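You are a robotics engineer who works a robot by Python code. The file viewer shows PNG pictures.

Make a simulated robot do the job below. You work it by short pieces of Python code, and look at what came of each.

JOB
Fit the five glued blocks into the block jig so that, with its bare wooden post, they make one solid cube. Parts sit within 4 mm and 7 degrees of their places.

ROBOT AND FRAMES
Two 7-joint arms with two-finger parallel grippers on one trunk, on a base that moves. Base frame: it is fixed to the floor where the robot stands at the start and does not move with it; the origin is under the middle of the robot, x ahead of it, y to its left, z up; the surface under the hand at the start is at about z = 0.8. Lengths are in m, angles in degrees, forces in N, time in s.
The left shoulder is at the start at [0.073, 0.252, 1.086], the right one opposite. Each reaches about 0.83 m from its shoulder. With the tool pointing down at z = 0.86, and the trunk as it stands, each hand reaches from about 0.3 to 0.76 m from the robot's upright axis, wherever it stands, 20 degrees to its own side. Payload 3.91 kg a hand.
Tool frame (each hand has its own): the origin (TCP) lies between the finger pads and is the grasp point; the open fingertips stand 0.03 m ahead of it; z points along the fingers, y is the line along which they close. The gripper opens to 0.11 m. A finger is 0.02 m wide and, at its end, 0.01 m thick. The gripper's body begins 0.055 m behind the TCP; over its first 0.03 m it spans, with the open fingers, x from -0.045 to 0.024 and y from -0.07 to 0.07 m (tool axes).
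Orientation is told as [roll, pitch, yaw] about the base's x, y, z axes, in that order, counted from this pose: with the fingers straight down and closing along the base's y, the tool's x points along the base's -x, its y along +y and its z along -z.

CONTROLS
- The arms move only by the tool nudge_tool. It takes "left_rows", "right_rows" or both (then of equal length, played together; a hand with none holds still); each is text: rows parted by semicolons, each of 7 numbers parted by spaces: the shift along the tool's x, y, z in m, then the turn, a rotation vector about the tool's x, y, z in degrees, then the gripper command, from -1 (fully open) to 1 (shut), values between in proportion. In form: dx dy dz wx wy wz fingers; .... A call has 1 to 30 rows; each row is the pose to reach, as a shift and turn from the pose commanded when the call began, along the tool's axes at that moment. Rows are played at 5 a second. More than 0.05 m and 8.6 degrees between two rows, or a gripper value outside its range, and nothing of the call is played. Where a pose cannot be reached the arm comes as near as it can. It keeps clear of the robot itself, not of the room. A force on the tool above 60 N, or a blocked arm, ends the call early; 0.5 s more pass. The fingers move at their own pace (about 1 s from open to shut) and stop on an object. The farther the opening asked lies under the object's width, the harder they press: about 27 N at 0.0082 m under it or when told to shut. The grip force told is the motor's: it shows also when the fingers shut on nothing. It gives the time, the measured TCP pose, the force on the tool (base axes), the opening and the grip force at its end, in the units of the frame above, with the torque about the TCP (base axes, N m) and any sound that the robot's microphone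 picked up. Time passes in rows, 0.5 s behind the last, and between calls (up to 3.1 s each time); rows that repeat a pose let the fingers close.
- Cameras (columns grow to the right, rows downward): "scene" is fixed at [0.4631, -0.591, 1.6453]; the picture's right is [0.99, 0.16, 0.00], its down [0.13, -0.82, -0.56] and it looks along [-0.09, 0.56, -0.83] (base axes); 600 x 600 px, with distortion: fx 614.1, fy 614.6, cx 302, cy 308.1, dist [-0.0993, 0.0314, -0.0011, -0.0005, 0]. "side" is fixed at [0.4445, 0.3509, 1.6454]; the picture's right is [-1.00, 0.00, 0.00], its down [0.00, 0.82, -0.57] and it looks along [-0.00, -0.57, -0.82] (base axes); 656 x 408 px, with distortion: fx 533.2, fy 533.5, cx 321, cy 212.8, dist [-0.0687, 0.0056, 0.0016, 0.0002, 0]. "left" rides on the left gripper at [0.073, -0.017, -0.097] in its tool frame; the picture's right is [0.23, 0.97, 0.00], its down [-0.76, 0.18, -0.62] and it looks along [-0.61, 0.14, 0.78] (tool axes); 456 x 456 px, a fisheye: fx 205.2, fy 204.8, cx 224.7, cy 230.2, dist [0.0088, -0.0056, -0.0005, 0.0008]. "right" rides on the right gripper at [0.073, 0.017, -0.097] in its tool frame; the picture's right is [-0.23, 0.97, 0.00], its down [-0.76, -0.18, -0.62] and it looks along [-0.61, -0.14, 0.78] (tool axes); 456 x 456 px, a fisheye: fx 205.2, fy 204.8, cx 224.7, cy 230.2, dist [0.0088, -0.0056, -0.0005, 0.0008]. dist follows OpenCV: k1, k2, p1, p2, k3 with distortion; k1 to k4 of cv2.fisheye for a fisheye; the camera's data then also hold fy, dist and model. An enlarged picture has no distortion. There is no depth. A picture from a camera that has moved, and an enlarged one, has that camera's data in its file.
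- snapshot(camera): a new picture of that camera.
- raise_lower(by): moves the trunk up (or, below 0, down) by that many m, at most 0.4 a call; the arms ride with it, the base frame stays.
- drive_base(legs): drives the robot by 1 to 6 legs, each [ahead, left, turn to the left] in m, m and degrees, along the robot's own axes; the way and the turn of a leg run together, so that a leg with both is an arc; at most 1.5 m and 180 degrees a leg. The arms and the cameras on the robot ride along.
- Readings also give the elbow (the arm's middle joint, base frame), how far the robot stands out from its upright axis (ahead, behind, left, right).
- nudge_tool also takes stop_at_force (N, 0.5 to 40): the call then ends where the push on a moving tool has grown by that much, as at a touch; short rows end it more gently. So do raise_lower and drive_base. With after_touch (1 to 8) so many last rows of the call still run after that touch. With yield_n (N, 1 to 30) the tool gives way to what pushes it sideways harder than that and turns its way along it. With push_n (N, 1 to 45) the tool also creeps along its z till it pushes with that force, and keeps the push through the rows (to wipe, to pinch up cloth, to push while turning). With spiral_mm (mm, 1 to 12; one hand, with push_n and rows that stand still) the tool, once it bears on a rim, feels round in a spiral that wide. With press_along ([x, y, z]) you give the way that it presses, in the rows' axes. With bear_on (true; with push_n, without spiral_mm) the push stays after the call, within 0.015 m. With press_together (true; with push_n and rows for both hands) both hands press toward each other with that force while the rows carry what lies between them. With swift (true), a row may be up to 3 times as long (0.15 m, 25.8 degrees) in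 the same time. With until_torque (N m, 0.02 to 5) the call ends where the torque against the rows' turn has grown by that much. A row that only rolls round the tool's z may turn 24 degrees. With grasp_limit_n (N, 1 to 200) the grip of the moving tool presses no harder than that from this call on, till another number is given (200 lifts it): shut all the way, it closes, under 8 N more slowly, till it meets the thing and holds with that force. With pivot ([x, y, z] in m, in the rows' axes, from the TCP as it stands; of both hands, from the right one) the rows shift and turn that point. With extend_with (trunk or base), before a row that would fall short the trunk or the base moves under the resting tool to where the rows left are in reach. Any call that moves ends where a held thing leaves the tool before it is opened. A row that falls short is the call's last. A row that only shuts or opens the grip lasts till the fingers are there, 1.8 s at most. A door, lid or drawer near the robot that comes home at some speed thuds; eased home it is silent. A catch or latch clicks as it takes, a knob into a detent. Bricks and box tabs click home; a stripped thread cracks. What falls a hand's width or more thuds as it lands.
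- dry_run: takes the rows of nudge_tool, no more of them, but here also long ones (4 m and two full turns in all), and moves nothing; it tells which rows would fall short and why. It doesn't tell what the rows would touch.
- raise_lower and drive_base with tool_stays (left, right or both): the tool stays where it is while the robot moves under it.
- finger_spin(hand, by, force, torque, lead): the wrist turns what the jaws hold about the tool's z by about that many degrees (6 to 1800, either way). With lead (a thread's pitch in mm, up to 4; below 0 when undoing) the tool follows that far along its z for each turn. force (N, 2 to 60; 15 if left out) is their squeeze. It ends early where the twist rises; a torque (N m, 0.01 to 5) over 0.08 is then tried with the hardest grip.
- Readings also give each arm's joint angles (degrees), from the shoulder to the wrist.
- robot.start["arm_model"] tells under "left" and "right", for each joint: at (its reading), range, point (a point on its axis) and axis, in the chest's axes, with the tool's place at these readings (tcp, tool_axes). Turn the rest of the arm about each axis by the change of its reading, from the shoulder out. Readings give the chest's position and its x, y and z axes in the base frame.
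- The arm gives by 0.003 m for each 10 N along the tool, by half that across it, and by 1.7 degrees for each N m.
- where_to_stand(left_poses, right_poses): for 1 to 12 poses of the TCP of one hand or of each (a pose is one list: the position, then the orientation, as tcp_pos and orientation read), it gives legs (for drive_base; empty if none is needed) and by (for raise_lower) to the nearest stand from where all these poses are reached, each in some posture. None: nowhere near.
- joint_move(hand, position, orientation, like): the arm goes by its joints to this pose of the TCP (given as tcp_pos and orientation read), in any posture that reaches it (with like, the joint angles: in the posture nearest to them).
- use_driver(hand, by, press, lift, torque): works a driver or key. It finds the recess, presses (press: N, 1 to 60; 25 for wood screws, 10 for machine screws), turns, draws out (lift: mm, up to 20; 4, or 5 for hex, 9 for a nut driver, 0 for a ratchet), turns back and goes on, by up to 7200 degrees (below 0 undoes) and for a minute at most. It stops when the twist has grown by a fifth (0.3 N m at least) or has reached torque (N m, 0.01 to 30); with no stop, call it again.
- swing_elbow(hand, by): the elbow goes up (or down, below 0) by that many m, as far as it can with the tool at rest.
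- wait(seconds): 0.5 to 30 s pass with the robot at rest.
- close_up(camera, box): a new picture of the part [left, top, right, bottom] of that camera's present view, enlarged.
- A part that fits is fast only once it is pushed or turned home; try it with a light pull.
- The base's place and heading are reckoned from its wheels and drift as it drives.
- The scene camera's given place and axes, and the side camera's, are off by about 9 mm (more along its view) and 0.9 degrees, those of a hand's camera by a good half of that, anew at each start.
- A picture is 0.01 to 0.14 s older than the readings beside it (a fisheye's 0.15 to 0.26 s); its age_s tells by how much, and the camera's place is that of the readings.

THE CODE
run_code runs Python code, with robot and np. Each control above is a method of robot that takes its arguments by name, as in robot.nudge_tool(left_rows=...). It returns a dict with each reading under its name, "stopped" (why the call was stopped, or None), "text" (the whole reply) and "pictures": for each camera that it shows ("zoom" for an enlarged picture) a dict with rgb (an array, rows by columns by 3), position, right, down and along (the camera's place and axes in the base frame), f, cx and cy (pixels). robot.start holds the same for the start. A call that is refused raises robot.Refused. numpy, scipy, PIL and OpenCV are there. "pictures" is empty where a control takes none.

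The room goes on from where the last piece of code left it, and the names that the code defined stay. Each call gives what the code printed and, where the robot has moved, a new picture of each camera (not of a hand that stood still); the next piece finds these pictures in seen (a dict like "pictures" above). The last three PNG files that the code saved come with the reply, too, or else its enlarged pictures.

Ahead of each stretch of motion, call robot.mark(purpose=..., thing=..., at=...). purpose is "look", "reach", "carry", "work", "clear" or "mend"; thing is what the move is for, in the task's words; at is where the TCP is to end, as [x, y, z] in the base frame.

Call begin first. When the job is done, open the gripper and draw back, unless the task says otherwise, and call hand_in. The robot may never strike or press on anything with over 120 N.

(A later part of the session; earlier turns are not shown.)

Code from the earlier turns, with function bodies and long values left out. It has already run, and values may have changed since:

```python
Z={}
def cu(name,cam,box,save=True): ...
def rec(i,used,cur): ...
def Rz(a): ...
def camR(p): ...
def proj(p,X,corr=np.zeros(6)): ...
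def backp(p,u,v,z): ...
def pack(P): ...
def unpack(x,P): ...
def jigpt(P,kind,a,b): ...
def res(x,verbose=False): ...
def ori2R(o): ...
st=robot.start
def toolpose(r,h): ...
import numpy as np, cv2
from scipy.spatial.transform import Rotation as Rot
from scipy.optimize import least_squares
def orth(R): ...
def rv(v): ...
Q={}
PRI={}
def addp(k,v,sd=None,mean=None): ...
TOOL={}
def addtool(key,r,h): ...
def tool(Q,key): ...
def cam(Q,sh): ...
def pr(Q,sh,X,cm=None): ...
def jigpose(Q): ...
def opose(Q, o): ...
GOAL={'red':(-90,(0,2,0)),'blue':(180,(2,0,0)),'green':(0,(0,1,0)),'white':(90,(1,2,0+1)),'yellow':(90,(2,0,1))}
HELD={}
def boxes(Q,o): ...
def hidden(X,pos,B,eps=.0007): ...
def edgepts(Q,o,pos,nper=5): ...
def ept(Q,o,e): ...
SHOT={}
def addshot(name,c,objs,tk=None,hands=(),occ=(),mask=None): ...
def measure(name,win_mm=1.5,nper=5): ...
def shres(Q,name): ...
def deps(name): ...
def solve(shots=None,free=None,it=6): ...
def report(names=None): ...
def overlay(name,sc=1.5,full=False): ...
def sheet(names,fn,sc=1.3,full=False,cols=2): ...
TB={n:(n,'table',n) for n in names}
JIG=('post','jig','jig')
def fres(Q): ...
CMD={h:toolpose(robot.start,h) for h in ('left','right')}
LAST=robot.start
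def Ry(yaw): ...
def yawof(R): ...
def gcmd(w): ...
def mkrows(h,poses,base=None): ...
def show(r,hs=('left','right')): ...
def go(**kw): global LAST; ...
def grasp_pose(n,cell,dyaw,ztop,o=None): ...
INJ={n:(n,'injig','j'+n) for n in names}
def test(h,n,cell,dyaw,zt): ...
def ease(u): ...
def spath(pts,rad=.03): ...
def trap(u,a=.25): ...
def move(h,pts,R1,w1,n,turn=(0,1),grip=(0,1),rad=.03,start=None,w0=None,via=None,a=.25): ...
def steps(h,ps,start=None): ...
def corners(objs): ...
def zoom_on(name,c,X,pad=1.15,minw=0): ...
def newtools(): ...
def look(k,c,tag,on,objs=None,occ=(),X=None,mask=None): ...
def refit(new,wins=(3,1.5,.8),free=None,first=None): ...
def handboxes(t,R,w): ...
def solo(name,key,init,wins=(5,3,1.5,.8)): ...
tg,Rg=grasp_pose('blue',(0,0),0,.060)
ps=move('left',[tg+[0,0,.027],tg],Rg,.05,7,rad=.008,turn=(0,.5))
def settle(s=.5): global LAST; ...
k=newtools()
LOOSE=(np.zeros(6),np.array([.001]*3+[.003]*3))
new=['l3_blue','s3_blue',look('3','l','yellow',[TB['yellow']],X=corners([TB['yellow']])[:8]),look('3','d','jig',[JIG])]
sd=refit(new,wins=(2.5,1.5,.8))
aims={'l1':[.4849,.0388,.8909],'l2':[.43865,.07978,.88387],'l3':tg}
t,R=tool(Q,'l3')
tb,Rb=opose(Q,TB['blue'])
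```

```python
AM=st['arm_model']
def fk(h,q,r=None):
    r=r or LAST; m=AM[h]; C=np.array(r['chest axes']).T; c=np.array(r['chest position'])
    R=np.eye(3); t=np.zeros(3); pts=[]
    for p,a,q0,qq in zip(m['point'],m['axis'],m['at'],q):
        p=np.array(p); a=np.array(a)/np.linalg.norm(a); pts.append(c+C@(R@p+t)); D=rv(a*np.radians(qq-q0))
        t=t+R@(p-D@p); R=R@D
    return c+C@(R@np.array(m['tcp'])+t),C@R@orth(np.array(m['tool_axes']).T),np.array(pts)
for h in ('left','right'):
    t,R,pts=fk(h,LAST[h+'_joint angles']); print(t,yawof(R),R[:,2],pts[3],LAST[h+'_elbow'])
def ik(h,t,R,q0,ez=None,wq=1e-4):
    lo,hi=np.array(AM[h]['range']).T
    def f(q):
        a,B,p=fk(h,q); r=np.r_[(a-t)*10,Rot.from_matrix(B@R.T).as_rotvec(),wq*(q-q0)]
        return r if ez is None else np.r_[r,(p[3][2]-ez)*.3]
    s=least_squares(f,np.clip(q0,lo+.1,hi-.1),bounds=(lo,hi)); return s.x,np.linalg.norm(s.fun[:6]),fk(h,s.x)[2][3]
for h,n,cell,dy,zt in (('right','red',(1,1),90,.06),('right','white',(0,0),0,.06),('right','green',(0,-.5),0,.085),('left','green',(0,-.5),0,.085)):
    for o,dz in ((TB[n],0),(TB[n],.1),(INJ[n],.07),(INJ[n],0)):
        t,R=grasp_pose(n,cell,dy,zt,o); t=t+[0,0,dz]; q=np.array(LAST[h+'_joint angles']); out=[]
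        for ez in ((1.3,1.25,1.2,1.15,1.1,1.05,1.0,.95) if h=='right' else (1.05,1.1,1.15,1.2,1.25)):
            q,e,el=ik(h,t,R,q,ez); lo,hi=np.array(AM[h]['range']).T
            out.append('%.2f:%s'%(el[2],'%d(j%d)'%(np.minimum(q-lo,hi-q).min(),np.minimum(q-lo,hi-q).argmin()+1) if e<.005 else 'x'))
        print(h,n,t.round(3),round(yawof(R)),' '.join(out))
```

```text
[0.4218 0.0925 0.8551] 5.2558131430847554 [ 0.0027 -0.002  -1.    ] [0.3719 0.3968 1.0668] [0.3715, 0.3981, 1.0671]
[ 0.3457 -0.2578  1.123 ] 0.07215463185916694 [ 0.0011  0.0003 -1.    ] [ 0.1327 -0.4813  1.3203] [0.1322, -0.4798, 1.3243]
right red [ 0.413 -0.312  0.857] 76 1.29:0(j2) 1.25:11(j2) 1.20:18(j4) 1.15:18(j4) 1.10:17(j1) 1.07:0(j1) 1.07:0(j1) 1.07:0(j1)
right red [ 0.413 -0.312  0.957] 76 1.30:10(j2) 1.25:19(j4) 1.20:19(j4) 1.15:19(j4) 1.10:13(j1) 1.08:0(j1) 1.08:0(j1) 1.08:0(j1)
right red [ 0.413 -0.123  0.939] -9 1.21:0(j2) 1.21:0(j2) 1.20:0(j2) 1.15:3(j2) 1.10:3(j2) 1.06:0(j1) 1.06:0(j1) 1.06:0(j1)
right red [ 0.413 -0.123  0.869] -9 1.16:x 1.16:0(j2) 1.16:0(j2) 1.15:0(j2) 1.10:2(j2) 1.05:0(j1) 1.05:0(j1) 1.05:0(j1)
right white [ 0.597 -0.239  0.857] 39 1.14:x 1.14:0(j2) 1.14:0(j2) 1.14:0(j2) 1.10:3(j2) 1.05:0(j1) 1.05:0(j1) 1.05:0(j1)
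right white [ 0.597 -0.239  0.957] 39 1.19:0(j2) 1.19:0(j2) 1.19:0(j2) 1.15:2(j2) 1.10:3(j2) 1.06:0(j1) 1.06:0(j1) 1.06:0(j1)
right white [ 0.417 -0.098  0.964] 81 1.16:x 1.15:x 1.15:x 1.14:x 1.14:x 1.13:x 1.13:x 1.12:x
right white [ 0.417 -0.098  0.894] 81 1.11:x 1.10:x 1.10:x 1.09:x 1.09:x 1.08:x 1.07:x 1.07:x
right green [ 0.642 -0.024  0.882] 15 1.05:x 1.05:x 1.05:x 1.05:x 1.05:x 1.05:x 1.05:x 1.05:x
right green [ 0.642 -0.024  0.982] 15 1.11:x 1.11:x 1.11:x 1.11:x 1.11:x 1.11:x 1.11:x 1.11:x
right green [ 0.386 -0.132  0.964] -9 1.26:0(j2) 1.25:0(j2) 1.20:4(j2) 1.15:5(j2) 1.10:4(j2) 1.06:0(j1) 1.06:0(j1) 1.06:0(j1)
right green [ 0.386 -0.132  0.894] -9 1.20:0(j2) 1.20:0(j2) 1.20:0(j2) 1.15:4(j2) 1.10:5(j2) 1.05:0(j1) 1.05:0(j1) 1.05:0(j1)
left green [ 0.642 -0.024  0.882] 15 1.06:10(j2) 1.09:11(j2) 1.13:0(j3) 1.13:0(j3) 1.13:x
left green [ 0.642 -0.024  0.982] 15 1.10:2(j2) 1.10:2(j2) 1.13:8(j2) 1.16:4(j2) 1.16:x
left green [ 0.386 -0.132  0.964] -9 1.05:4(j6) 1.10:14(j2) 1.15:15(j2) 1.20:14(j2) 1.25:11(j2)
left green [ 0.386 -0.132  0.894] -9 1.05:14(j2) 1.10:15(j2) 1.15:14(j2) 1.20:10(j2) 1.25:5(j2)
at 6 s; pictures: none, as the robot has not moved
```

```python
rng=np.random.default_rng(0); h='right'; lo,hi=np.array(AM[h]['range']).T; qn=np.array(LAST['right_joint angles'])
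tw,Rw=grasp_pose('red',(1,1),90,.06); tw=np.array([tw[0],tw[1]-.01,1.03])
found=[]
for i in range(60):
    q,e,el=ik(h,tw,Rw,rng.uniform(lo,hi),1.15,wq=1e-6)
    if e<.003 and abs(el[2]-1.15)<.01 and not any(np.abs(q-f).max()<8 for f in found): found.append(q)
tasks=[(grasp_pose(n,cell,dy,.06,o),dz) for n,cell,dy in (('red',(1,1),90),('white',(0,0),0)) for o,dz in ((TB[n],0),(TB[n],.1),(INJ[n],.07),(INJ[n],0))]
for q in found:
    print(q.round(0),'elbow',fk(h,q)[2][3].round(2),'dist',np.abs(q-qn).max().round())
    qq=q; out=[]
    for (t,R),dz in tasks:
        qq,e,el=ik(h,t+[0,0,dz],R,qq,1.1); m=np.minimum(qq-lo,hi-qq); out.append('%d(j%d)'%(m.min(),m.argmin()+1) if e<.005 else 'x')
    path=[fk(h,qn+(q-qn)*u) for u in np.linspace(0,1,21)]; T=np.array([p[0] for p in path])
    print('   ',out,'tcp min',T.min(0).round(2),'max',T.max(0).round(2),'tilt',max(np.degrees(np.arccos(-p[1][2,2])) for p in path).round())
```

```text
[146.  67. -95. 120. -72. 101. 158.] elbow [ 0.21 -0.55  1.15] dist 211.0
code25:15: RuntimeWarning: invalid value encountered in arccos
  print('   ',out,'tcp min',T.min(0).round(2),'max',T.max(0).round(2),'tilt',max(np.degrees(np.arccos(-p[1][2,2])) for p in path).round())
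    ['11(j7)', '11(j7)', 'x', 'x', 'x', 'x', 'x', 'x'] tcp min [ 0.35 -0.41  1.03] max [ 0.49 -0.23  1.31] tilt nan
[-34. 113.  85. 120. -72. 101. 158.] elbow [ 0.21 -0.55  1.15] dist 211.0
    ['11(j7)', '11(j7)', 'x', '2(j2)', '3(j2)', '3(j2)', 'x', 'x'] tcp min [ 0.35 -0.32  1.03] max [ 0.52 -0.09  1.28] tilt nan
[ 146.   67.  -95.  120.  108. -101.  -22.] elbow [ 0.21 -0.55  1.15] dist 134.0
    ['18(j4)', '17(j6)', '20(j6)', '22(j4)', '35(j6)', '16(j6)', '15(j6)', '25(j4)'] tcp min [ 0.33 -0.41  1.02] max [ 0.41 -0.26  1.13] tilt nan
[ -34.  113.   85.  120.  108. -101.  -22.] elbow [ 0.21 -0.55  1.15] dist 72.0
    ['16(j1)', '12(j1)', '3(j2)', '2(j2)', '3(j2)', '3(j2)', 'x', 'x'] tcp min [ 0.35 -0.32  1.03] max [ 0.41 -0.26  1.12] tilt nan
at 6 s; pictures: none, as the robot has not moved
```

```python
LOOSE=(np.zeros(6),np.array([.0007]*3+[.0028]*3))
for kk in PRI:
    if kk[:2] in ('nl','nr'): PRI[kk]=LOOSE
def addtool(key,r,h):
    TOOL[key]=toolpose(r,h); Q['n'+key]=np.zeros(6); PRI['n'+key]=LOOSE
def hold(n,tk):
    t,R=tool(Q,tk); tb,Rb=opose(Q,TB[n]); HELD['h'+n]=(R.T@(tb-t),R.T@Rb); addp('h'+n,np.zeros(6),[.001,.0012,.0006,.008,.012,.012])
hold('blue','l3')
t0,Rc=CMD['left']
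robot.mark(purpose='reach',thing='blue block',at=t0.tolist())
r=go(left=[(t0,Rc,0.)])
robot.mark(purpose='carry',thing='blue block',at=grasp_pose('blue',(0,0),0,.06,INJ['blue'])[0].tolist())
ps=move('left',[t0+[0,0,.05],t0+[0.005,-.03,.085]],Rz(12)@Rc,0.,6,turn=(.4,1)); print(steps('left',ps))
r=go(left=ps)
k=newtools(); HB=('blue','hand','hblue','l'+k)
new=[look(k,'l','blue',[HB]),look(k,'r','blue',[HB])]
for w in (3,1.5,.8):
    for n in new: measure(n,w)
    sd=solve(new,['hblue','nl'+k,'nr'+k])
report(new); print(Q['hblue'],sd['hblue']); sheet(new,'a.png',1.5)
```

```text
left off aim mm [ 1.282  -0.6628 -0.1012] deg [ 0.0093 -0.0996 -0.2215]
t 6.8 stopped None
left [0.4238, 0.0932, 0.8565] [0.0, -0.1, 5.2] F [-0.2, -0.1, 0.0] T [-0.02, 0.0, 0.01] w 0.0236 27.1 q [117.9, 31.0, -93.7, 117.1, -94.8, 86.4, -88.4] el [0.3715, 0.3981, 1.0671]
chest [0.0545, -0.001, 1.0943] base [0.0002, -0.0004, -0.0]
["left joints allow a turn about the tool's z of: [80.0, -260.0]"]
(np.float64(0.0209), np.float64(3.92))
left off aim mm [-0.618   0.5372 -0.4012] deg [-0.0655 -0.1253 -0.0216]
t 8.5 stopped None
left [0.4269, 0.0644, 0.9412] [-0.1, -0.1, 17.4] F [-0.1, -0.5, -0.6] T [-0.01, 0.02, -0.02] w 0.0236 27.3 q [126.9, 25.7, -87.8, 113.3, -83.4, 92.2, -74.8] el [0.3862, 0.3664, 1.1152]
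chest [0.0563, 0.0007, 1.0921] base [0.0002, -0.0004, -0.0]
["left joints allow a turn about the tool's z of: [90.0, -250.0]"]
l4_blue blue:51/0.03 | r4_blue blue:84/0.33 | 
[-0.0002 -0.0004  0.0001  0.0009  0.0013  0.0061] [0.0002 0.0002 0.0002 0.0047 0.0034 0.0027]
at 8 s; pictures: scene, left, side, a.png
```

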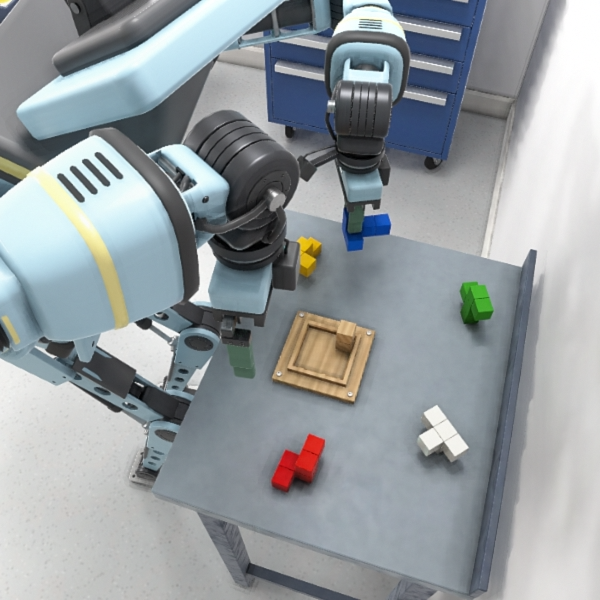

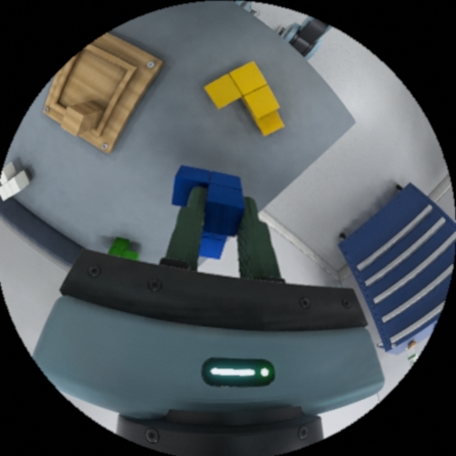

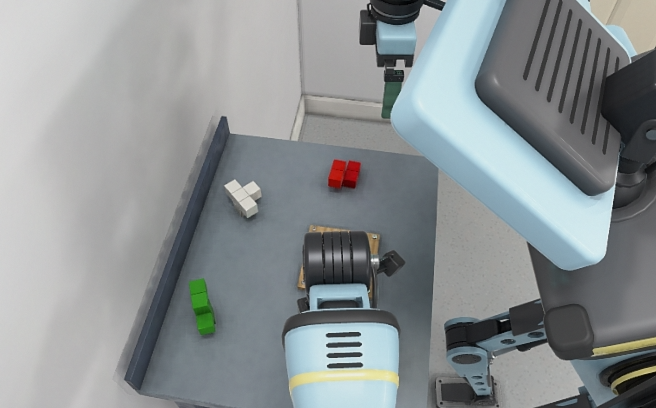

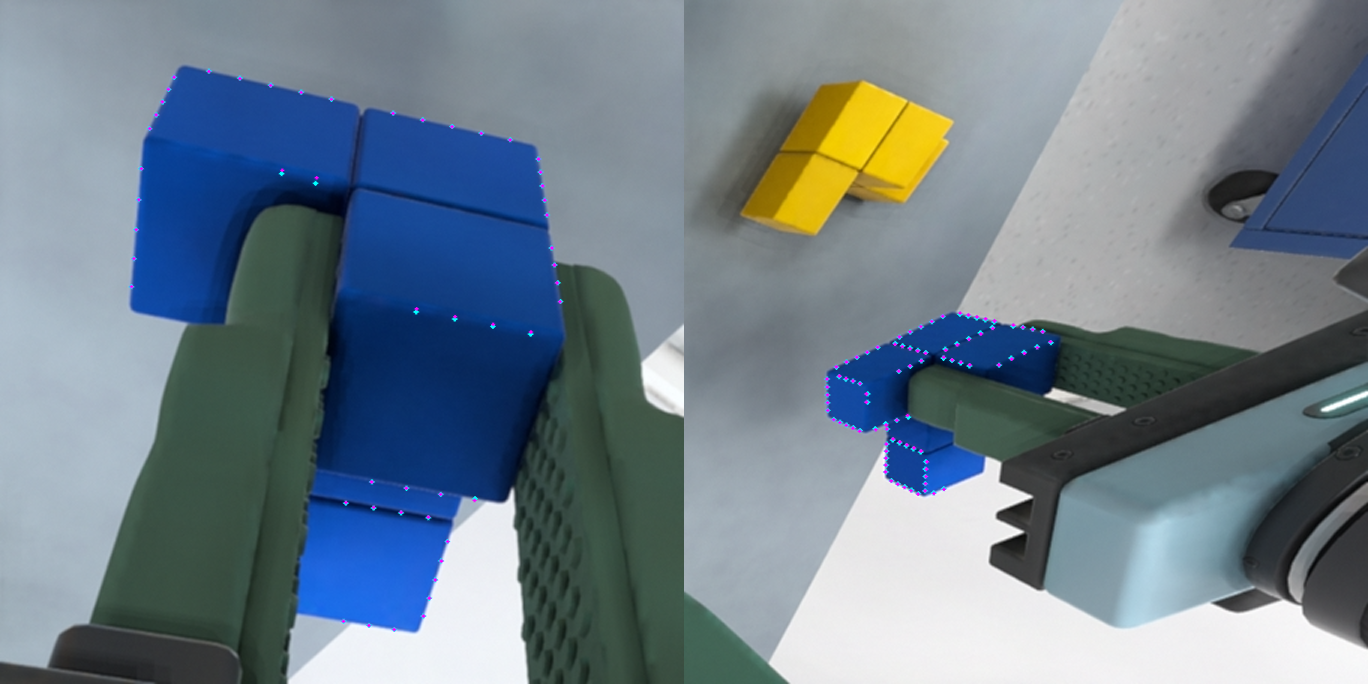

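```python
tr,Rr=grasp_pose('red',(1,1),90,.06)
robot.mark(purpose='reach',thing='red block',at=tr.tolist())
r=robot.joint_move(hand='right',position=tw.tolist(),orientation=[0,0,float(yawof(Rr))],like=[146,67,-95,120,108,-101,-22]); LAST=r
CMD['right']=(tw,Rr); show(r); print(r['text'].split('\n')[-3:], tw)
```

```text
t 13.7 stopped None
left [0.4268, 0.064, 0.9413] [-0.2, -0.1, 17.3] F [0.1, 0.0, 0.3] T [0.01, -0.02, -0.03] w 0.0236 27.1 q [126.8, 25.7, -88.0, 113.3, -83.5, 92.0, -74.9] el [0.3828, 0.3675, 1.1156]
right [0.4122, -0.3213, 1.0299] [0.2, 0.0, 76.2] F [-0.7, 0.0, -0.1] T [0.01, 0.02, 0.02] w 0.1098 0.0 q [143.1, 67.4, -90.3, 120.0, 108.0, -103.0, -21.6] el [0.2191, -0.5452, 1.1429]
chest [0.0562, -0.0008, 1.0937] base [0.0002, -0.0004, -0.0]
['stands out: [0.483, 0.307, 0.428, 0.615]', 'chest position: [0.0562, -0.0008, 1.0937]', 'chest axes: [[0.8582, 0.0, -0.5133], [0.0, 1.0, 0.0], [0.5133, 0.0, 0.8582]]'] [ 0.4127 -0.3218  1.03  ]
at 14 s; pictures: scene, right, side
```

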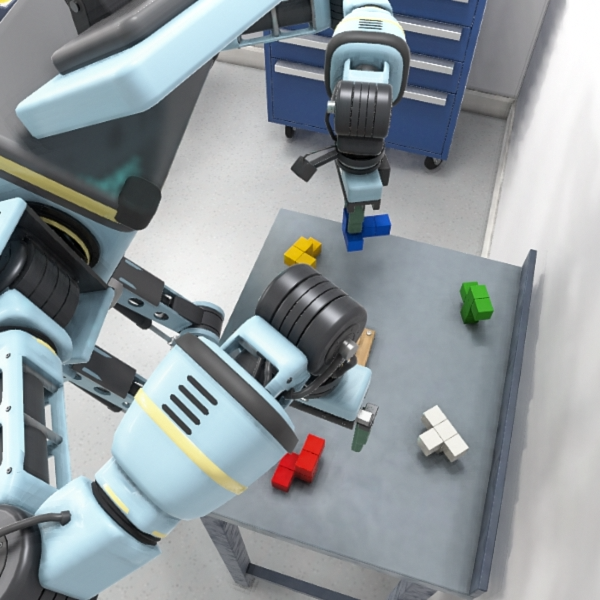

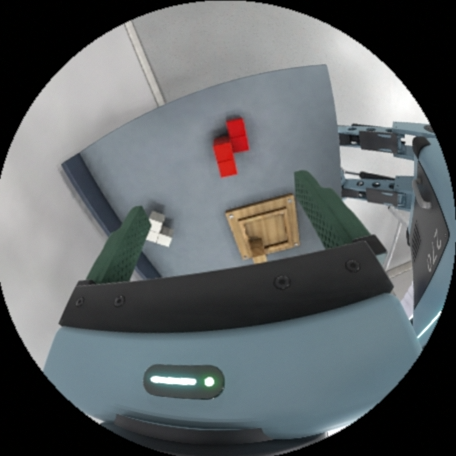

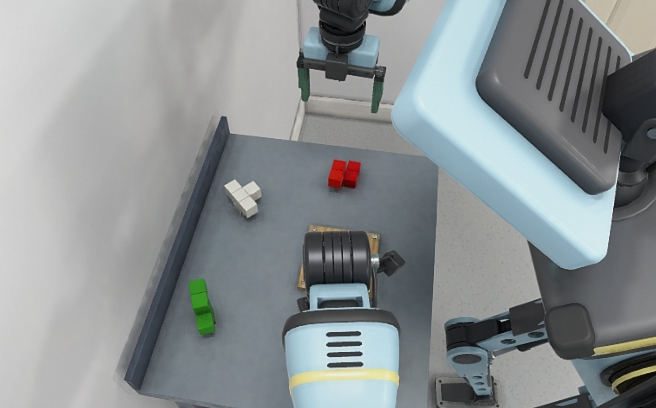

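```python
k=newtools()
new=[look(k,'r','red',[TB['red']]),look(k,'r','jig',[JIG]),look(k,'l','jig',[JIG]),look(k,'l','yellow',[TB['yellow']]),look(k,'s','yellow',[TB['yellow']],mask=lambda u,v:v>370)]
sd=refit(new,wins=(3,1.5,.8))
for kk in ('s','gr','zt','jigd','jig','cl','cr','red','nl'+k,'nr'+k): print(kk,Q[kk],sd[kk])
def goalpose(n,off=(0,0,0)):
    t,R=jigpose(Q); yaw,c=GOAL[n]
    return t+R@(np.array([c[0]-1,c[1]-1,c[2]])*Q['s'][0]+np.array(off)*1e-3),R@Rz(yaw)
def inhand(n):
    v=Q['h'+n]; t0,Rr=HELD['h'+n]; D=rv(v[3:]); return v[:3]+D@t0,D@Rr
def toolfor(n,off):
    tp,Rp=goalpose(n,off); th,Rh=inhand(n); R=Rp@Rh.T; return tp-R@th,R
t1,R1=toolfor('blue',(0.2,-3.5,13))
t0=CMD['left'][0]
ps=move('left',[np.r_[t1[:2]+[0,-.003],t0[2]+.003],t1],R1,0.,26,turn=(0,.84),rad=.03,via=1,a=.2); print(steps('left',ps),t1,yawof(R1))
print(np.array([np.r_[p[0],yawof(p[1])] for p in ps[-12:]]))
print(robot.dry_run(left_rows=mkrows('left',ps))['text'])
sheet(new,'a.png',1.,cols=3)
```

```text
r5_red red:50/0.07 | r5_jig post:94/0.10 | l5_jig post:127/0.16 | l5_yellow yellow:54/0.08 | s5_yellow yellow:42/0.07 | 
s [0.025] [0.]
gr [0.0005 0.0006] [0.0001 0.0001]
zt [0.7977] [0.0007]
jigd [0.0384 0.0453 0.0072 0.0647 0.0117] [0.0001 0.0001 0.0001 0.0001 0.0001]
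jig [ 0.4122 -0.1226 -8.9139] [0.0005 0.0004 0.1015]
cl [ 0.0015 -0.0009 -0.0011  0.0025  0.0017  0.0009] [0.0003 0.0004 0.0007 0.0015 0.0016 0.0015]
cr [0.0037 0.001  0.0048 0.0095 0.0092 0.0045] [0.0004 0.0005 0.0008 0.002  0.002  0.0018]
red [  0.382   -0.3291 -13.7288] [0.0006 0.0005 0.1369]
nl5 [ 0.0003  0.0003 -0.0003  0.0008  0.0008 -0.0009] [0.0004 0.0003 0.0004 0.0016 0.0021 0.0013]
nr5 [-0.0001 -0.001  -0.0005 -0.0005  0.0018  0.0013] [0.0005 0.0005 0.0005 0.002  0.0022 0.0017]
(np.float64(0.0131), np.float64(8.29)) [ 0.4323 -0.155   0.8815] 171.30095874805113
[[  0.431   -0.0988   0.9438 128.1808]
 [  0.4313  -0.112    0.944  136.47  ]
 [  0.4316  -0.1251   0.9442 144.7591]
 [  0.4319  -0.1381   0.9433 153.0482]
 [  0.4321  -0.1497   0.9374 161.0969]
 [  0.4322  -0.1557   0.926  167.0177]
 [  0.4323  -0.1565   0.913  170.4083]
 [  0.4323  -0.156    0.9016 171.301 ]
 [  0.4323  -0.1555   0.8928 171.301 ]
 [  0.4323  -0.1552   0.8865 171.301 ]
 [  0.4323  -0.1551   0.8827 171.301 ]
 [  0.4323  -0.155    0.8815 171.301 ]]
every row is in reach
at 14 s; pictures: scene, side, a.png
```

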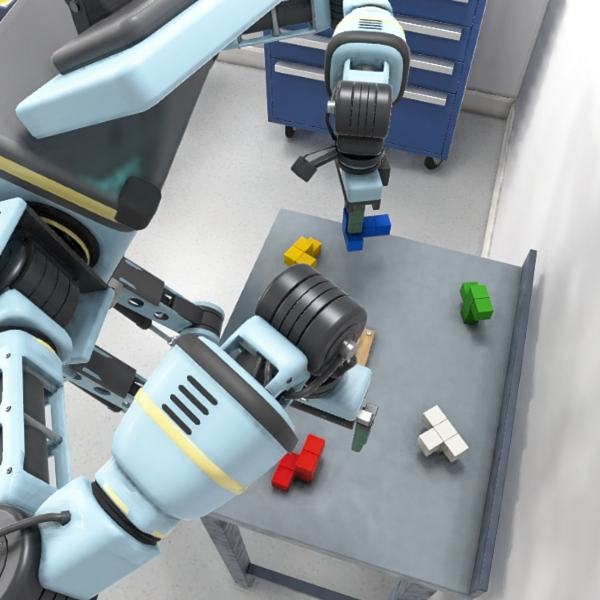

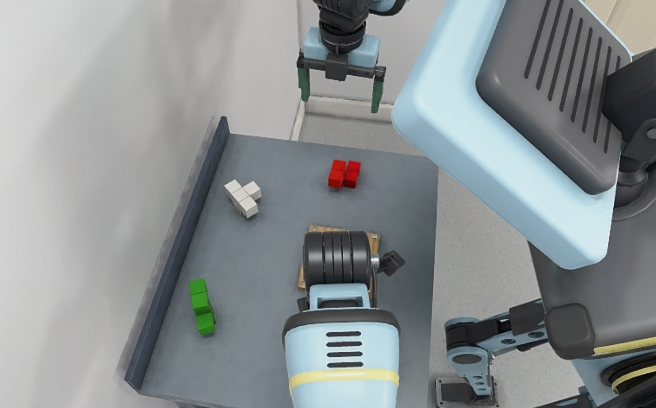

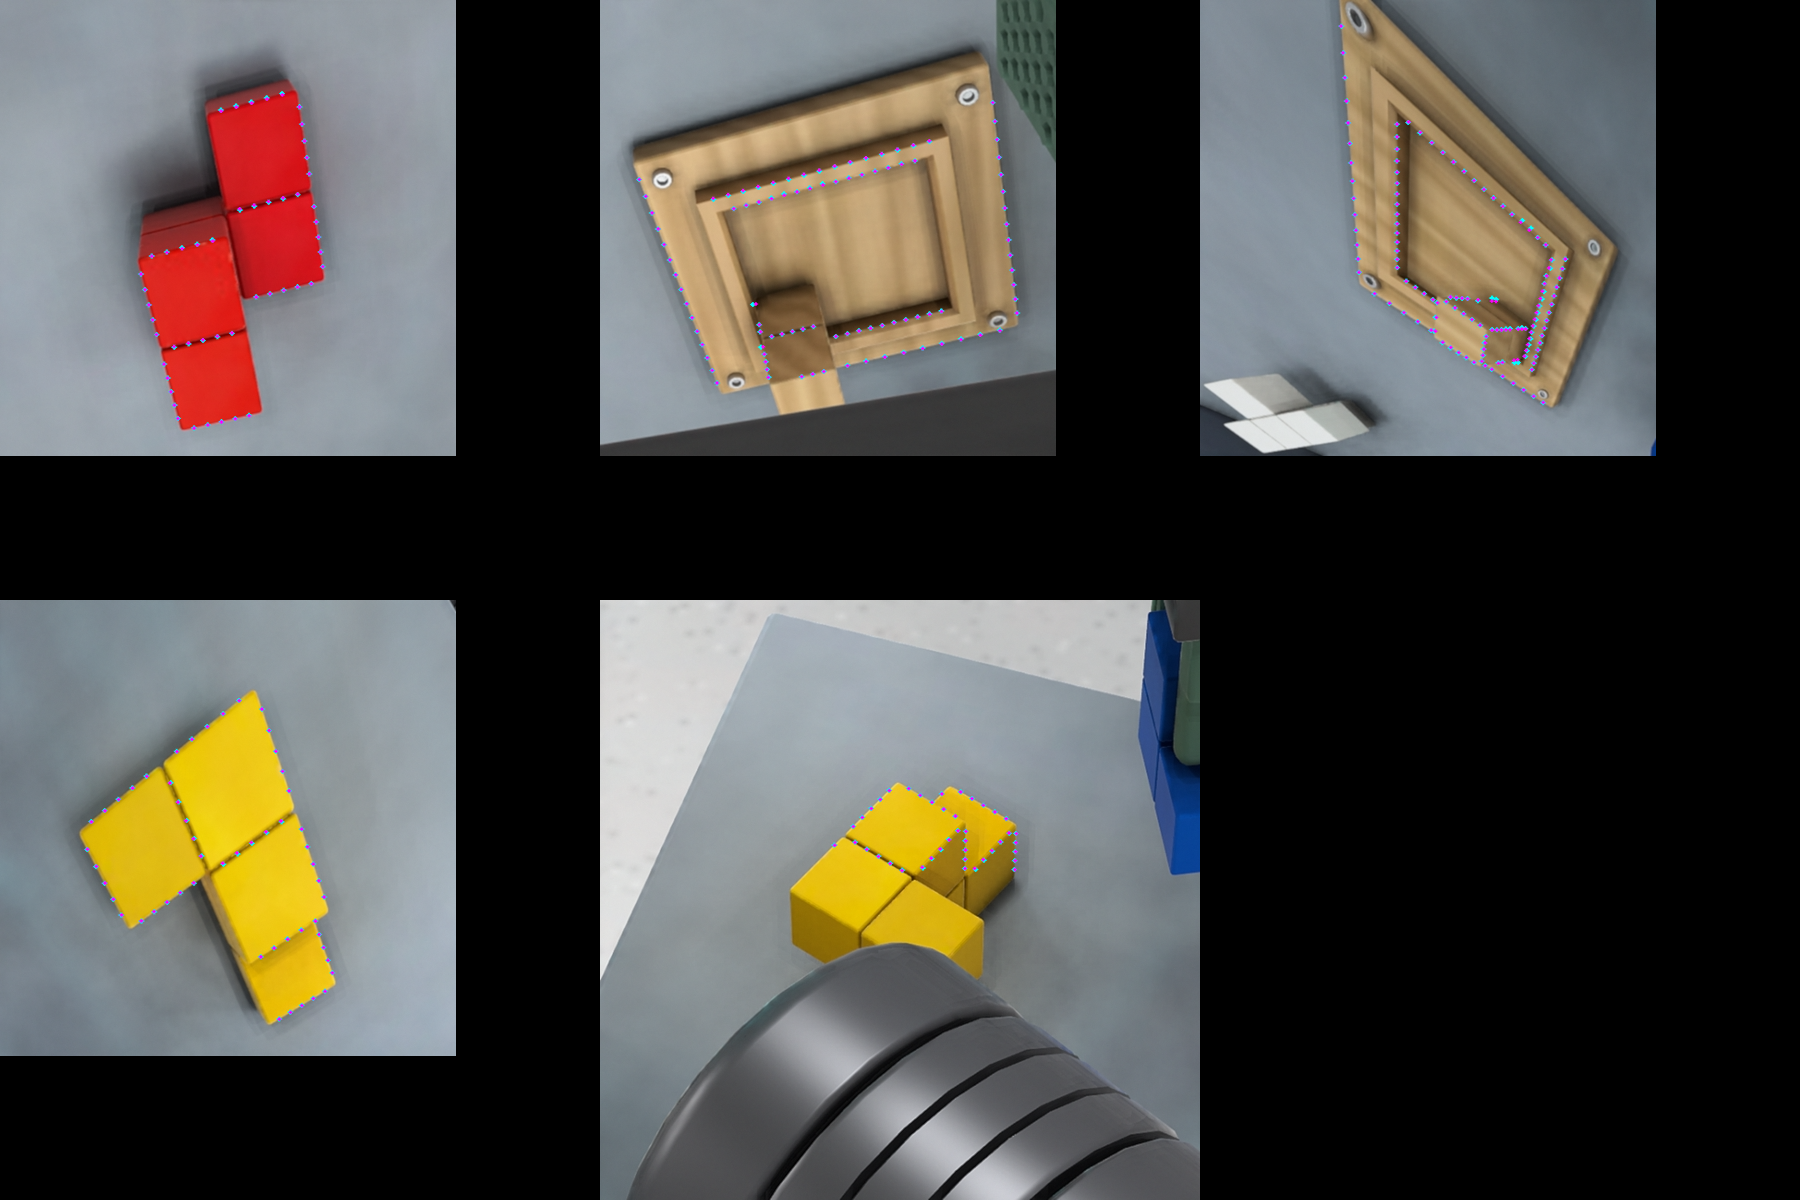

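```python
robot.mark(purpose='carry',thing='blue block',at=toolfor('blue',(0.2,-.4,0))[0].tolist())
r=go(left=ps)
def relpose(n,tk):
    t,R=opose(Q,(n,'hand','h'+n,tk)); tg,Rg=goalpose(n); Rj=jigpose(Q)[1]
    return Rj.T@(t-tg)*1e3,Rj.T@Rot.from_matrix(R@Rg.T).as_rotvec(degrees=True)
k=newtools(); HB=('blue','hand','hblue','l'+k)
new=[look(k,'l','blue',[HB],objs=[HB,JIG]),look(k,'l','jig',[JIG],occ=[HB]),look(k,'r','jig',[JIG],objs=[HB,JIG])]
for w in (3,1.5,.8):
    for n in new: measure(n,w)
    sd=solve(None,['hblue','nl'+k,'nr'+k])
report(new); print(relpose('blue','l'+k))
sd=solve(); print(relpose('blue','l'+k),Q['hblue'],Q['nl'+k],(tool(Q,'l'+k)[0]-CMD['left'][0])*1e3)
sheet(new,'a.png',1.4,cols=3)
```

```text
left off aim mm [-0.0781 -1.2916  0.8422] deg [-0.1252 -0.0843 -0.0007]
t 19.4 stopped None
left [0.4322, -0.1563, 0.8823] [0.3, -0.1, 171.3] F [0.4, 0.0, 0.1] T [-0.01, -0.03, -0.02] w 0.0236 26.6 q [124.8, -12.8, -96.2, 75.5, -84.5, 83.9, 79.0] el [0.3899, 0.1479, 1.0985]
chest [0.0562, 0.0004, 1.0918] base [0.0002, -0.0004, -0.0]
["left joints allow a turn about the tool's z of: [250.0, -90.0]"]
l6_blue blue:36/0.20 post:32/0.21 | l6_jig post:82/0.24 | r6_jig blue:43/0.16 post:32/0.19 | 
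(array([ 1.3952, -4.9133, 12.9057]), array([-0.2675,  0.0361, -0.0898]))
(array([ 1.226 , -4.9813, 12.6236]), array([-0.1586,  0.1311, -0.0216])) [-0.     -0.0003 -0.0002 -0.0017 -0.0028  0.0062] [ 0.0005 -0.0001 -0.      0.0016 -0.0001 -0.0005] [ 0.4479 -1.4081  0.8403]
at 19 s; pictures: scene, left, side, a.png
```

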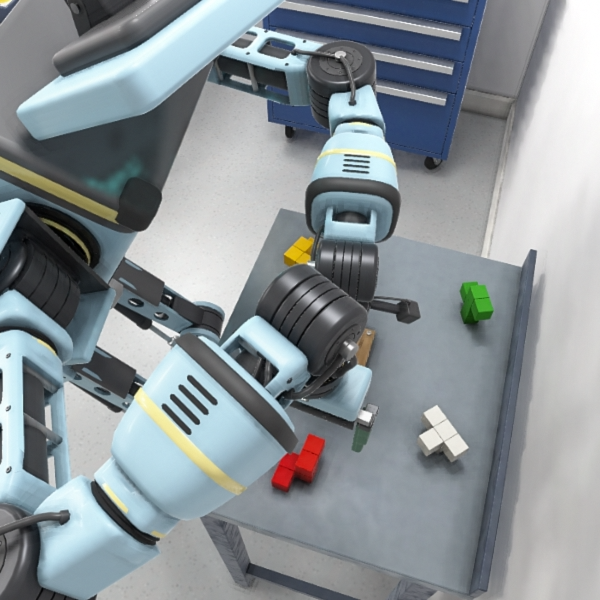

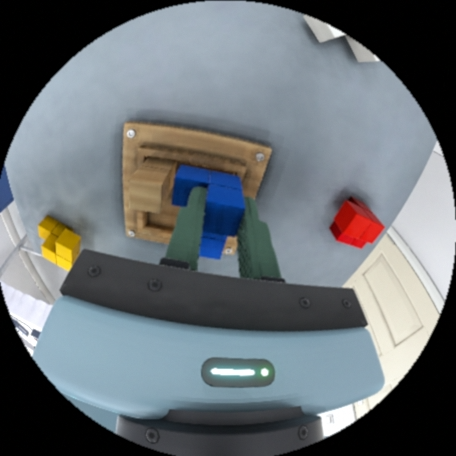

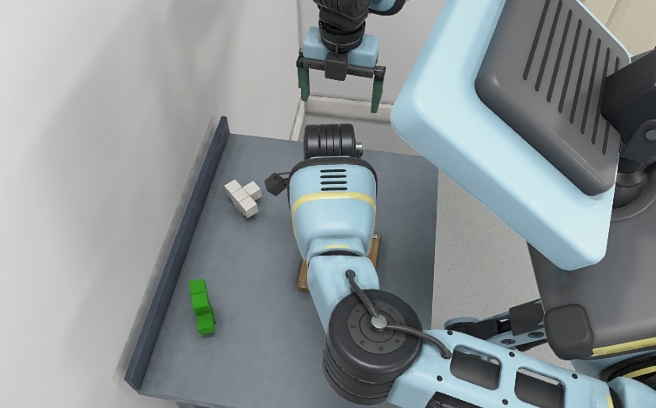

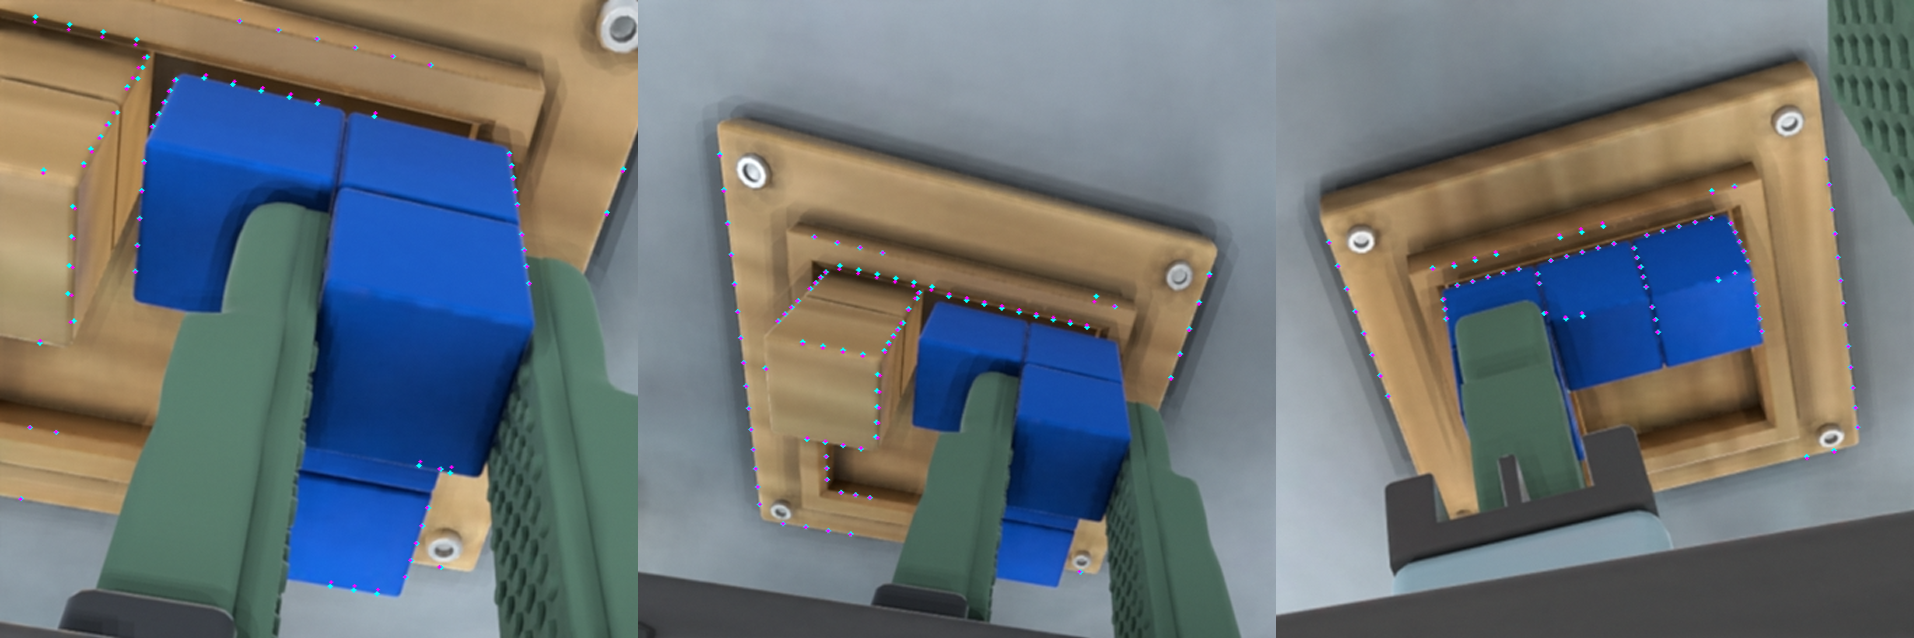

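```python
for w in (1.5,1.):
    for n in new: measure(n,w,nper=7)
    sd=solve(it=8)
report(new); print(relpose('blue','l'+k),Q['hblue'],Q['nl'+k],Q['jigd'],Q['gr'],Q['s'])
Z['t1']=robot.close_up(camera='left',box=[122,130,198,206])['pictures']['zoom']; addshot('t1','l',[HB,JIG],tk='l'+k,hands=SHOT[new[0]]['hands'])
Z['t2']=robot.close_up(camera='left',box=[196,135,272,211])['pictures']['zoom']; addshot('t2','l',[HB,JIG],tk='l'+k,hands=SHOT[new[0]]['hands'])
sheet(['t1','t2',new[1],new[2]],'a.png',2,full=True)
```

```text
l6_blue blue:75/0.15 post:62/0.22 | l6_jig post:125/0.14 | r6_jig blue:58/0.14 post:50/0.04 | 
(array([ 1.1487, -5.2076, 12.5633]), array([ 0.0643, -0.2084,  0.1034])) [-0.0007 -0.0001 -0.0003 -0.      0.0044  0.0054] [ 0.0006 -0.0004 -0.0002  0.004   0.0008  0.0007] [0.0383 0.0453 0.0073 0.0647 0.0118] [0.0005 0.0007] [0.025]
at 19 s; pictures: a.png
```

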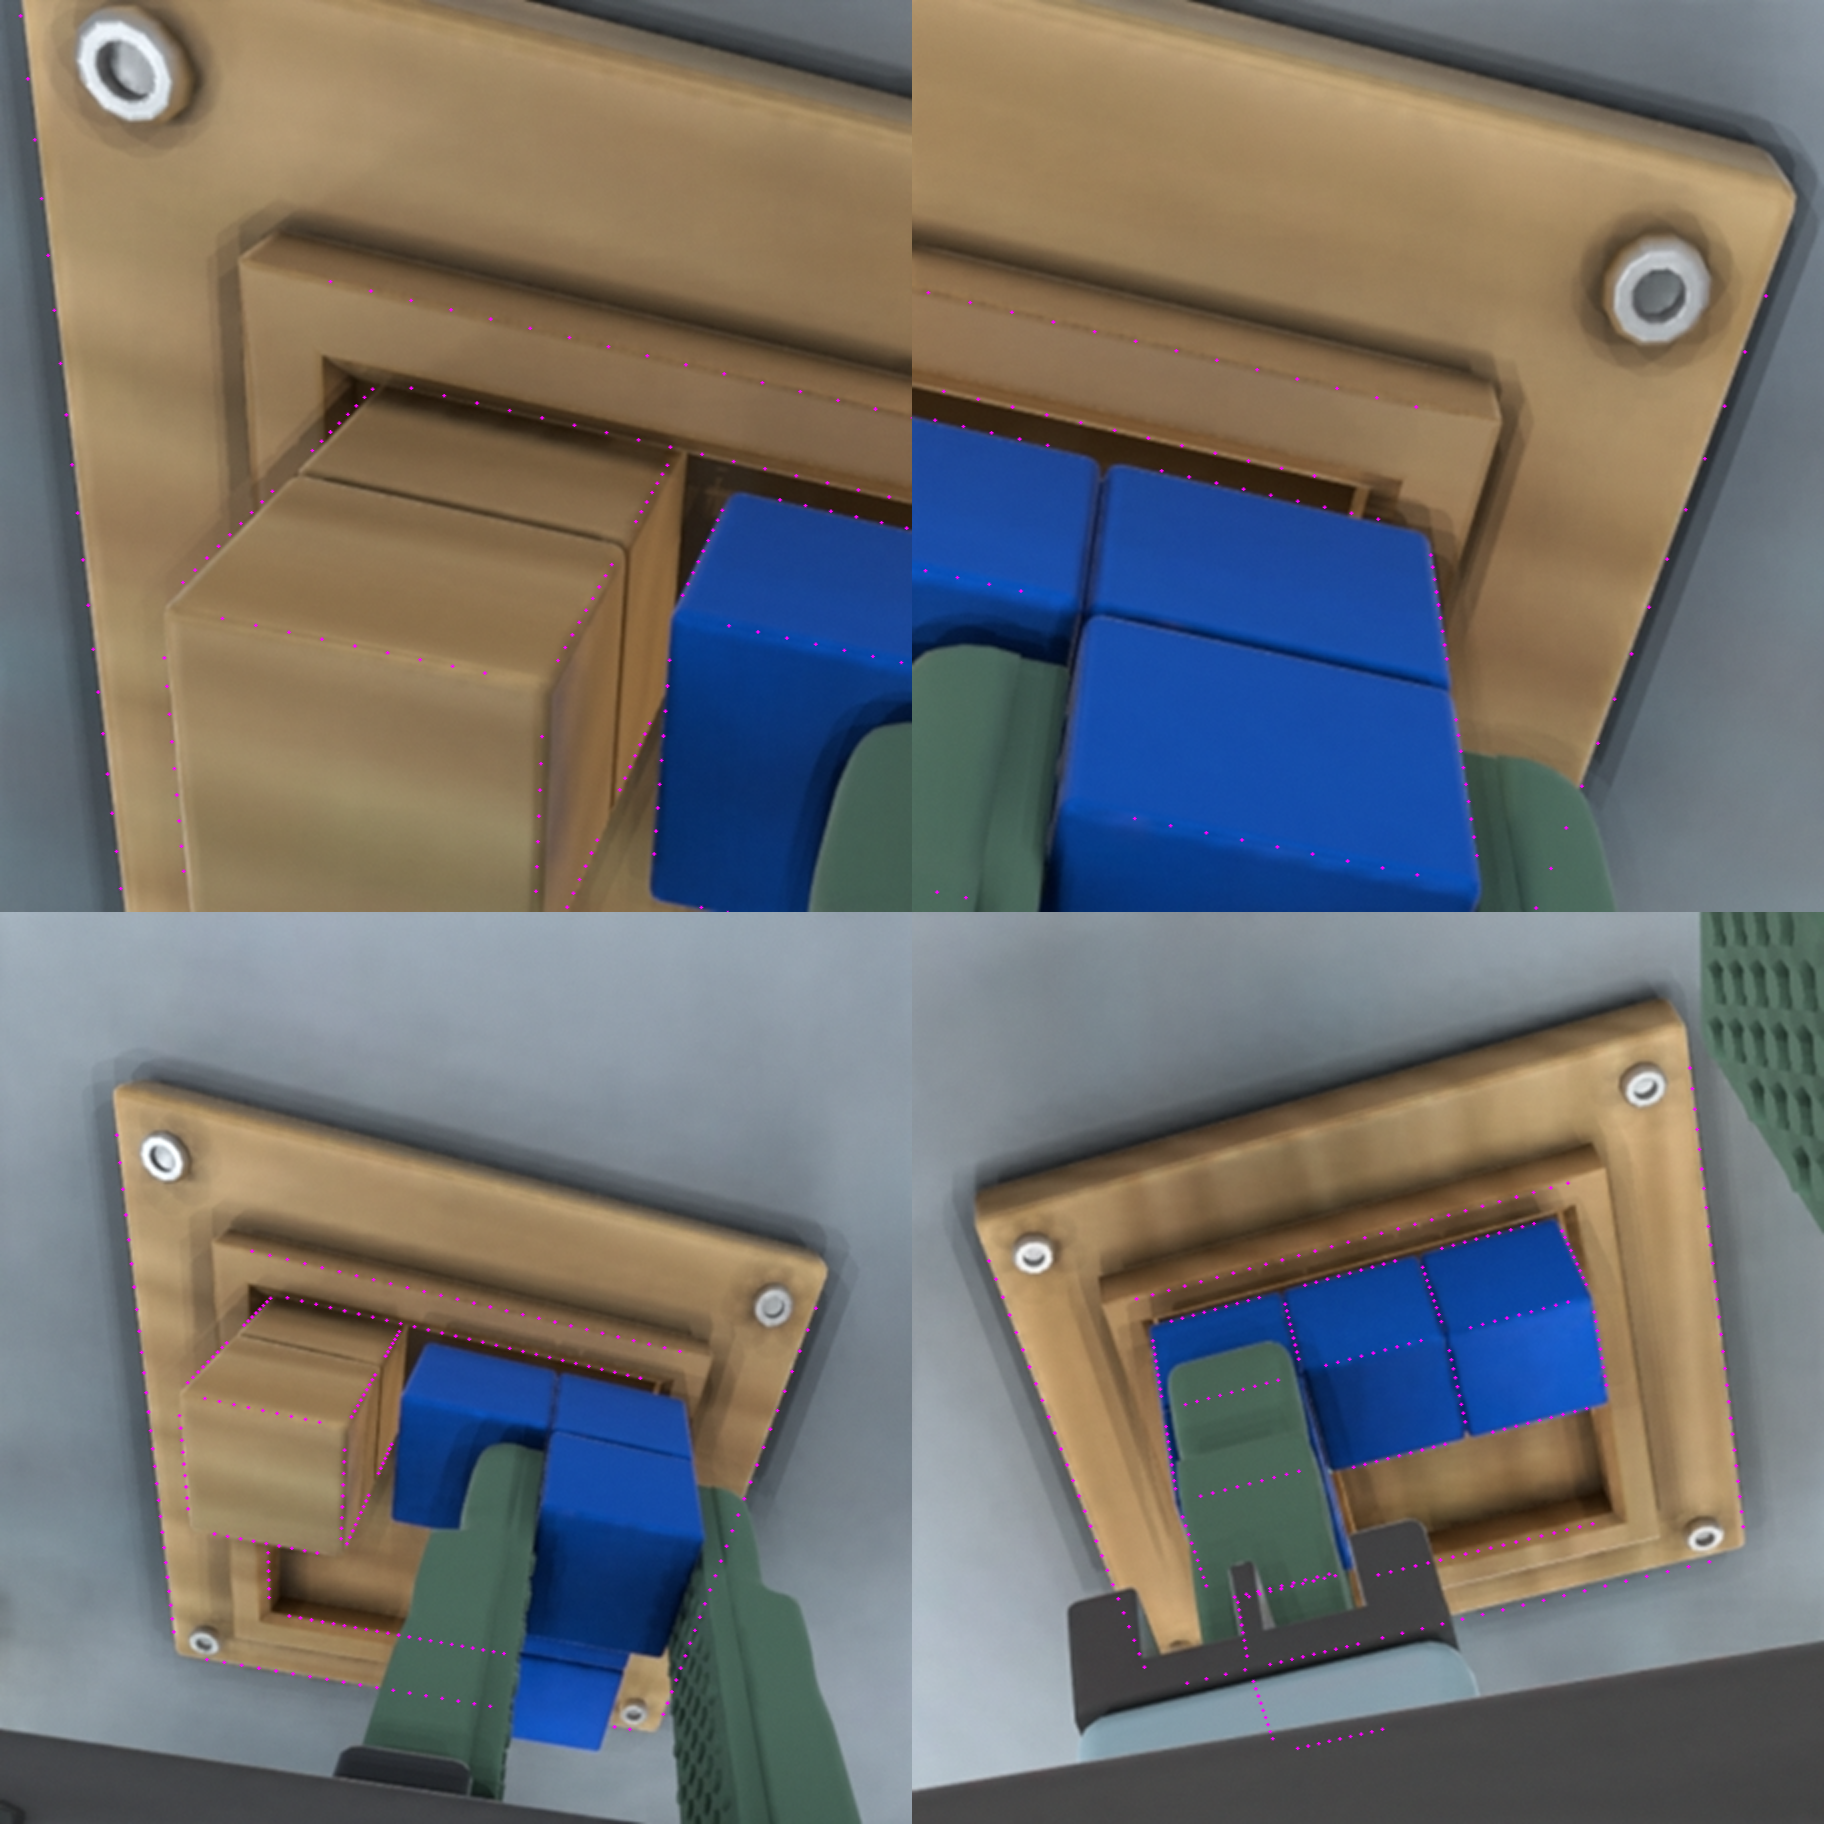

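```python
s_=open('lib.py').read()
a=s_.index('def edgepts'); b=s_.index('def ept')
code=s_[a:b].replace("for idx in (0,1,3):","for idx in (1,3):").replace("if ns.sum()<0 or v@nf<.45","if ns.sum()<0 or v@nf<.35")
code=code.replace("elif v@nn<-.05 and idx!=1: ","elif v@nn<-.05 and idx==3: ")
exec(code)
SHOT['t1']['mask']=None
for n in SHOT: measure(n,1.2,nper=6)
sd=solve(it=6)
for n in SHOT: measure(n,.8,nper=6)
sd=solve(it=6)
report(); print(relpose('blue','l'+k),Q['hblue'],Q['nl'+k],Q['jigd'],Q['gr'],Q['s'],Q['jig'],Q['zt'],Q['cl'],Q['fl'])
def resid(name):
    sh=SHOT[name]; cm=cam(Q,sh)
    for o,e,N,q,sg,ppm in sh['meas']:
        d=((pr(Q,sh,ept(Q,o,e),cm)-q)*N).sum(1)/ppm; X=ept(Q,o,e); Mw=e[6]@opose(Q,o)[1].T
        out=np.sign(((pr(Q,sh,X+Mw*.001,cm)-pr(Q,sh,X,cm))*N).sum(1)); G={}
        for i in range(len(d)):
            A=e[0][i]*(1-np.abs(e[4][i])); J=e[3][i]*(1-np.abs(e[4][i]))[:,None]
            G.setdefault((str(e[5][i]),tuple(A.round(1).tolist()),tuple((J@Q['jigd']*1e3).round().tolist()),int(e[4][i].argmax())),[]).append(d[i]*out[i])
        for g,v in G.items(): print(name,o[0],g,len(v),'%.2f'%np.median(v))
resid('t1'); resid('l6_jig')
sheet(['t1','t2',new[1],new[2]],'a.png',2)
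```

```text
s_jig post:85/0.09 | s_red red:66/0.09 | s_white white:111/0.06 | s_yellow yellow:82/0.07 | s_blue blue:90/0.07 | s_green green:114/0.08 | d_green green:60/0.10 | d_red red:52/0.01 | d_yellow yellow:13/0.10 | l_yellow yellow:48/0.01 | l_blue blue:59/0.07 | l_green green:113/0.17 | r_white white:136/0.11 | r_red red:78/0.11 | r_jig post:96/0.11 | d_jig  | l_white white:84/0.14 | r_yellow yellow:90/0.11 | r_blue blue:108/0.13 | l_jig post:107/0.24 red:102/0.42 | l1_jig post:88/0.10 | d1_yellow yellow:78/0.07 | d1_white white:109/0.08 | d1_red red:72/0.15 | d1_green green:60/0.06 | l1_yellow yellow:82/0.09 | d1_jig post:13/0.11 | l2_jig post:101/0.17 | l2_blueB blue:43/0.10 | s2_blue blue:37/0.16 | l3_blue blue:74/0.07 | s3_blue blue:40/0.09 | l3_yellow yellow:49/0.08 | d3_jig post:75/0.19 | l3_jig post:87/0.18 | l4_blue blue:49/0.47 | r4_blue blue:98/0.19 | r5_red red:60/0.06 | r5_jig post:78/0.10 | l5_jig post:100/0.16 | l5_yellow yellow:65/0.07 | s5_yellow yellow:53/0.07 | l6_blue blue:76/0.11 post:36/0.14 | l6_jig post:88/0.12 | r6_jig blue:52/0.18 post:43/0.11 | t1 blue:19/0.07 post:57/0.10 | t2 blue:39/0.08 post:7/0.06 | 
(array([ 1.2612, -5.1787, 12.9838]), array([ 0.012 , -0.1871,  0.0294])) [-0.0006 -0.0001 -0.0004 -0.0004  0.0021  0.0061] [ 0.0007 -0.0003  0.0002  0.0031 -0.0011 -0.    ] [0.0397 0.0461 0.009  0.0647 0.0119] [0.0005 0.0006] [0.025] [ 0.4115 -0.1227 -8.9158] [0.7987] [ 0.0017 -0.0008 -0.0023  0.0032  0.0011  0.0001] [-0.0011]
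t1 blue ('s', (-0.5, -1.5, 0.0), (0.0, 0.0, 0.0), 2) 6 -0.06
t1 blue ('s', (-0.5, -0.0, 0.0), (0.0, 0.0, 0.0), 1) 3 0.01
t1 blue ('c', (-0.5, -0.0, 1.0), (0.0, 0.0, 0.0), 1) 4 0.68
t1 blue ('s', (-0.0, -1.5, 1.0), (0.0, 0.0, 0.0), 0) 6 -0.07
t1 post ('c', (1.5, 0.5, 0.0), (0.0, 0.0, 0.0), 2) 10 -0.06
t1 post ('s', (1.5, 1.5, 0.0), (0.0, 0.0, 0.0), 2) 12 0.15
t1 post ('g', (1.5, 0.0, 1.0), (0.0, 0.0, 0.0), 1) 6 -0.08
t1 post ('c', (1.5, 0.0, 2.0), (0.0, 0.0, 0.0), 1) 4 -0.51
t1 post ('c', (0.0, 0.5, 2.0), (0.0, 0.0, 0.0), 0) 4 0.41
t1 post ('s', (0.0, 1.5, 2.0), (0.0, 0.0, 0.0), 0) 5 0.01
t1 post ('j', (0.0, 0.0, 0.0), (46.0, 0.0, 9.0), 1) 5 0.02
t1 post ('s', (0.0, 0.0, 0.0), (0.0, 65.0, 0.0), 0) 11 0.06
l6_jig post ('c', (1.5, 0.5, 0.0), (0.0, 0.0, 0.0), 2) 10 0.08
l6_jig post ('s', (1.5, 1.5, 0.0), (0.0, 0.0, 0.0), 2) 11 -0.01
l6_jig post ('g', (1.5, 0.0, 1.0), (0.0, 0.0, 0.0), 1) 6 -0.18
l6_jig post ('s', (0.5, 0.0, 2.0), (0.0, 0.0, 0.0), 1) 5 -0.08
l6_jig post ('c', (1.5, 0.0, 2.0), (0.0, 0.0, 0.0), 1) 4 -0.60
l6_jig post ('c', (0.0, 0.5, 2.0), (0.0, 0.0, 0.0), 0) 6 0.35
l6_jig post ('s', (0.0, 1.5, 2.0), (0.0, 0.0, 0.0), 0) 2 -0.11
l6_jig post ('s', (0.0, 0.0, 0.0), (-65.0, 0.0, 0.0), 1) 6 0.29
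l6_jig post ('j', (0.0, 0.0, 0.0), (46.0, 0.0, 9.0), 1) 14 0.23
l6_jig post ('s', (0.0, 0.0, 0.0), (0.0, -65.0, 0.0), 0) 6 0.00
l6_jig post ('s', (0.0, 0.0, 0.0), (0.0, 65.0, 0.0), 0) 18 -0.10
at 19 s; pictures: a.png
```

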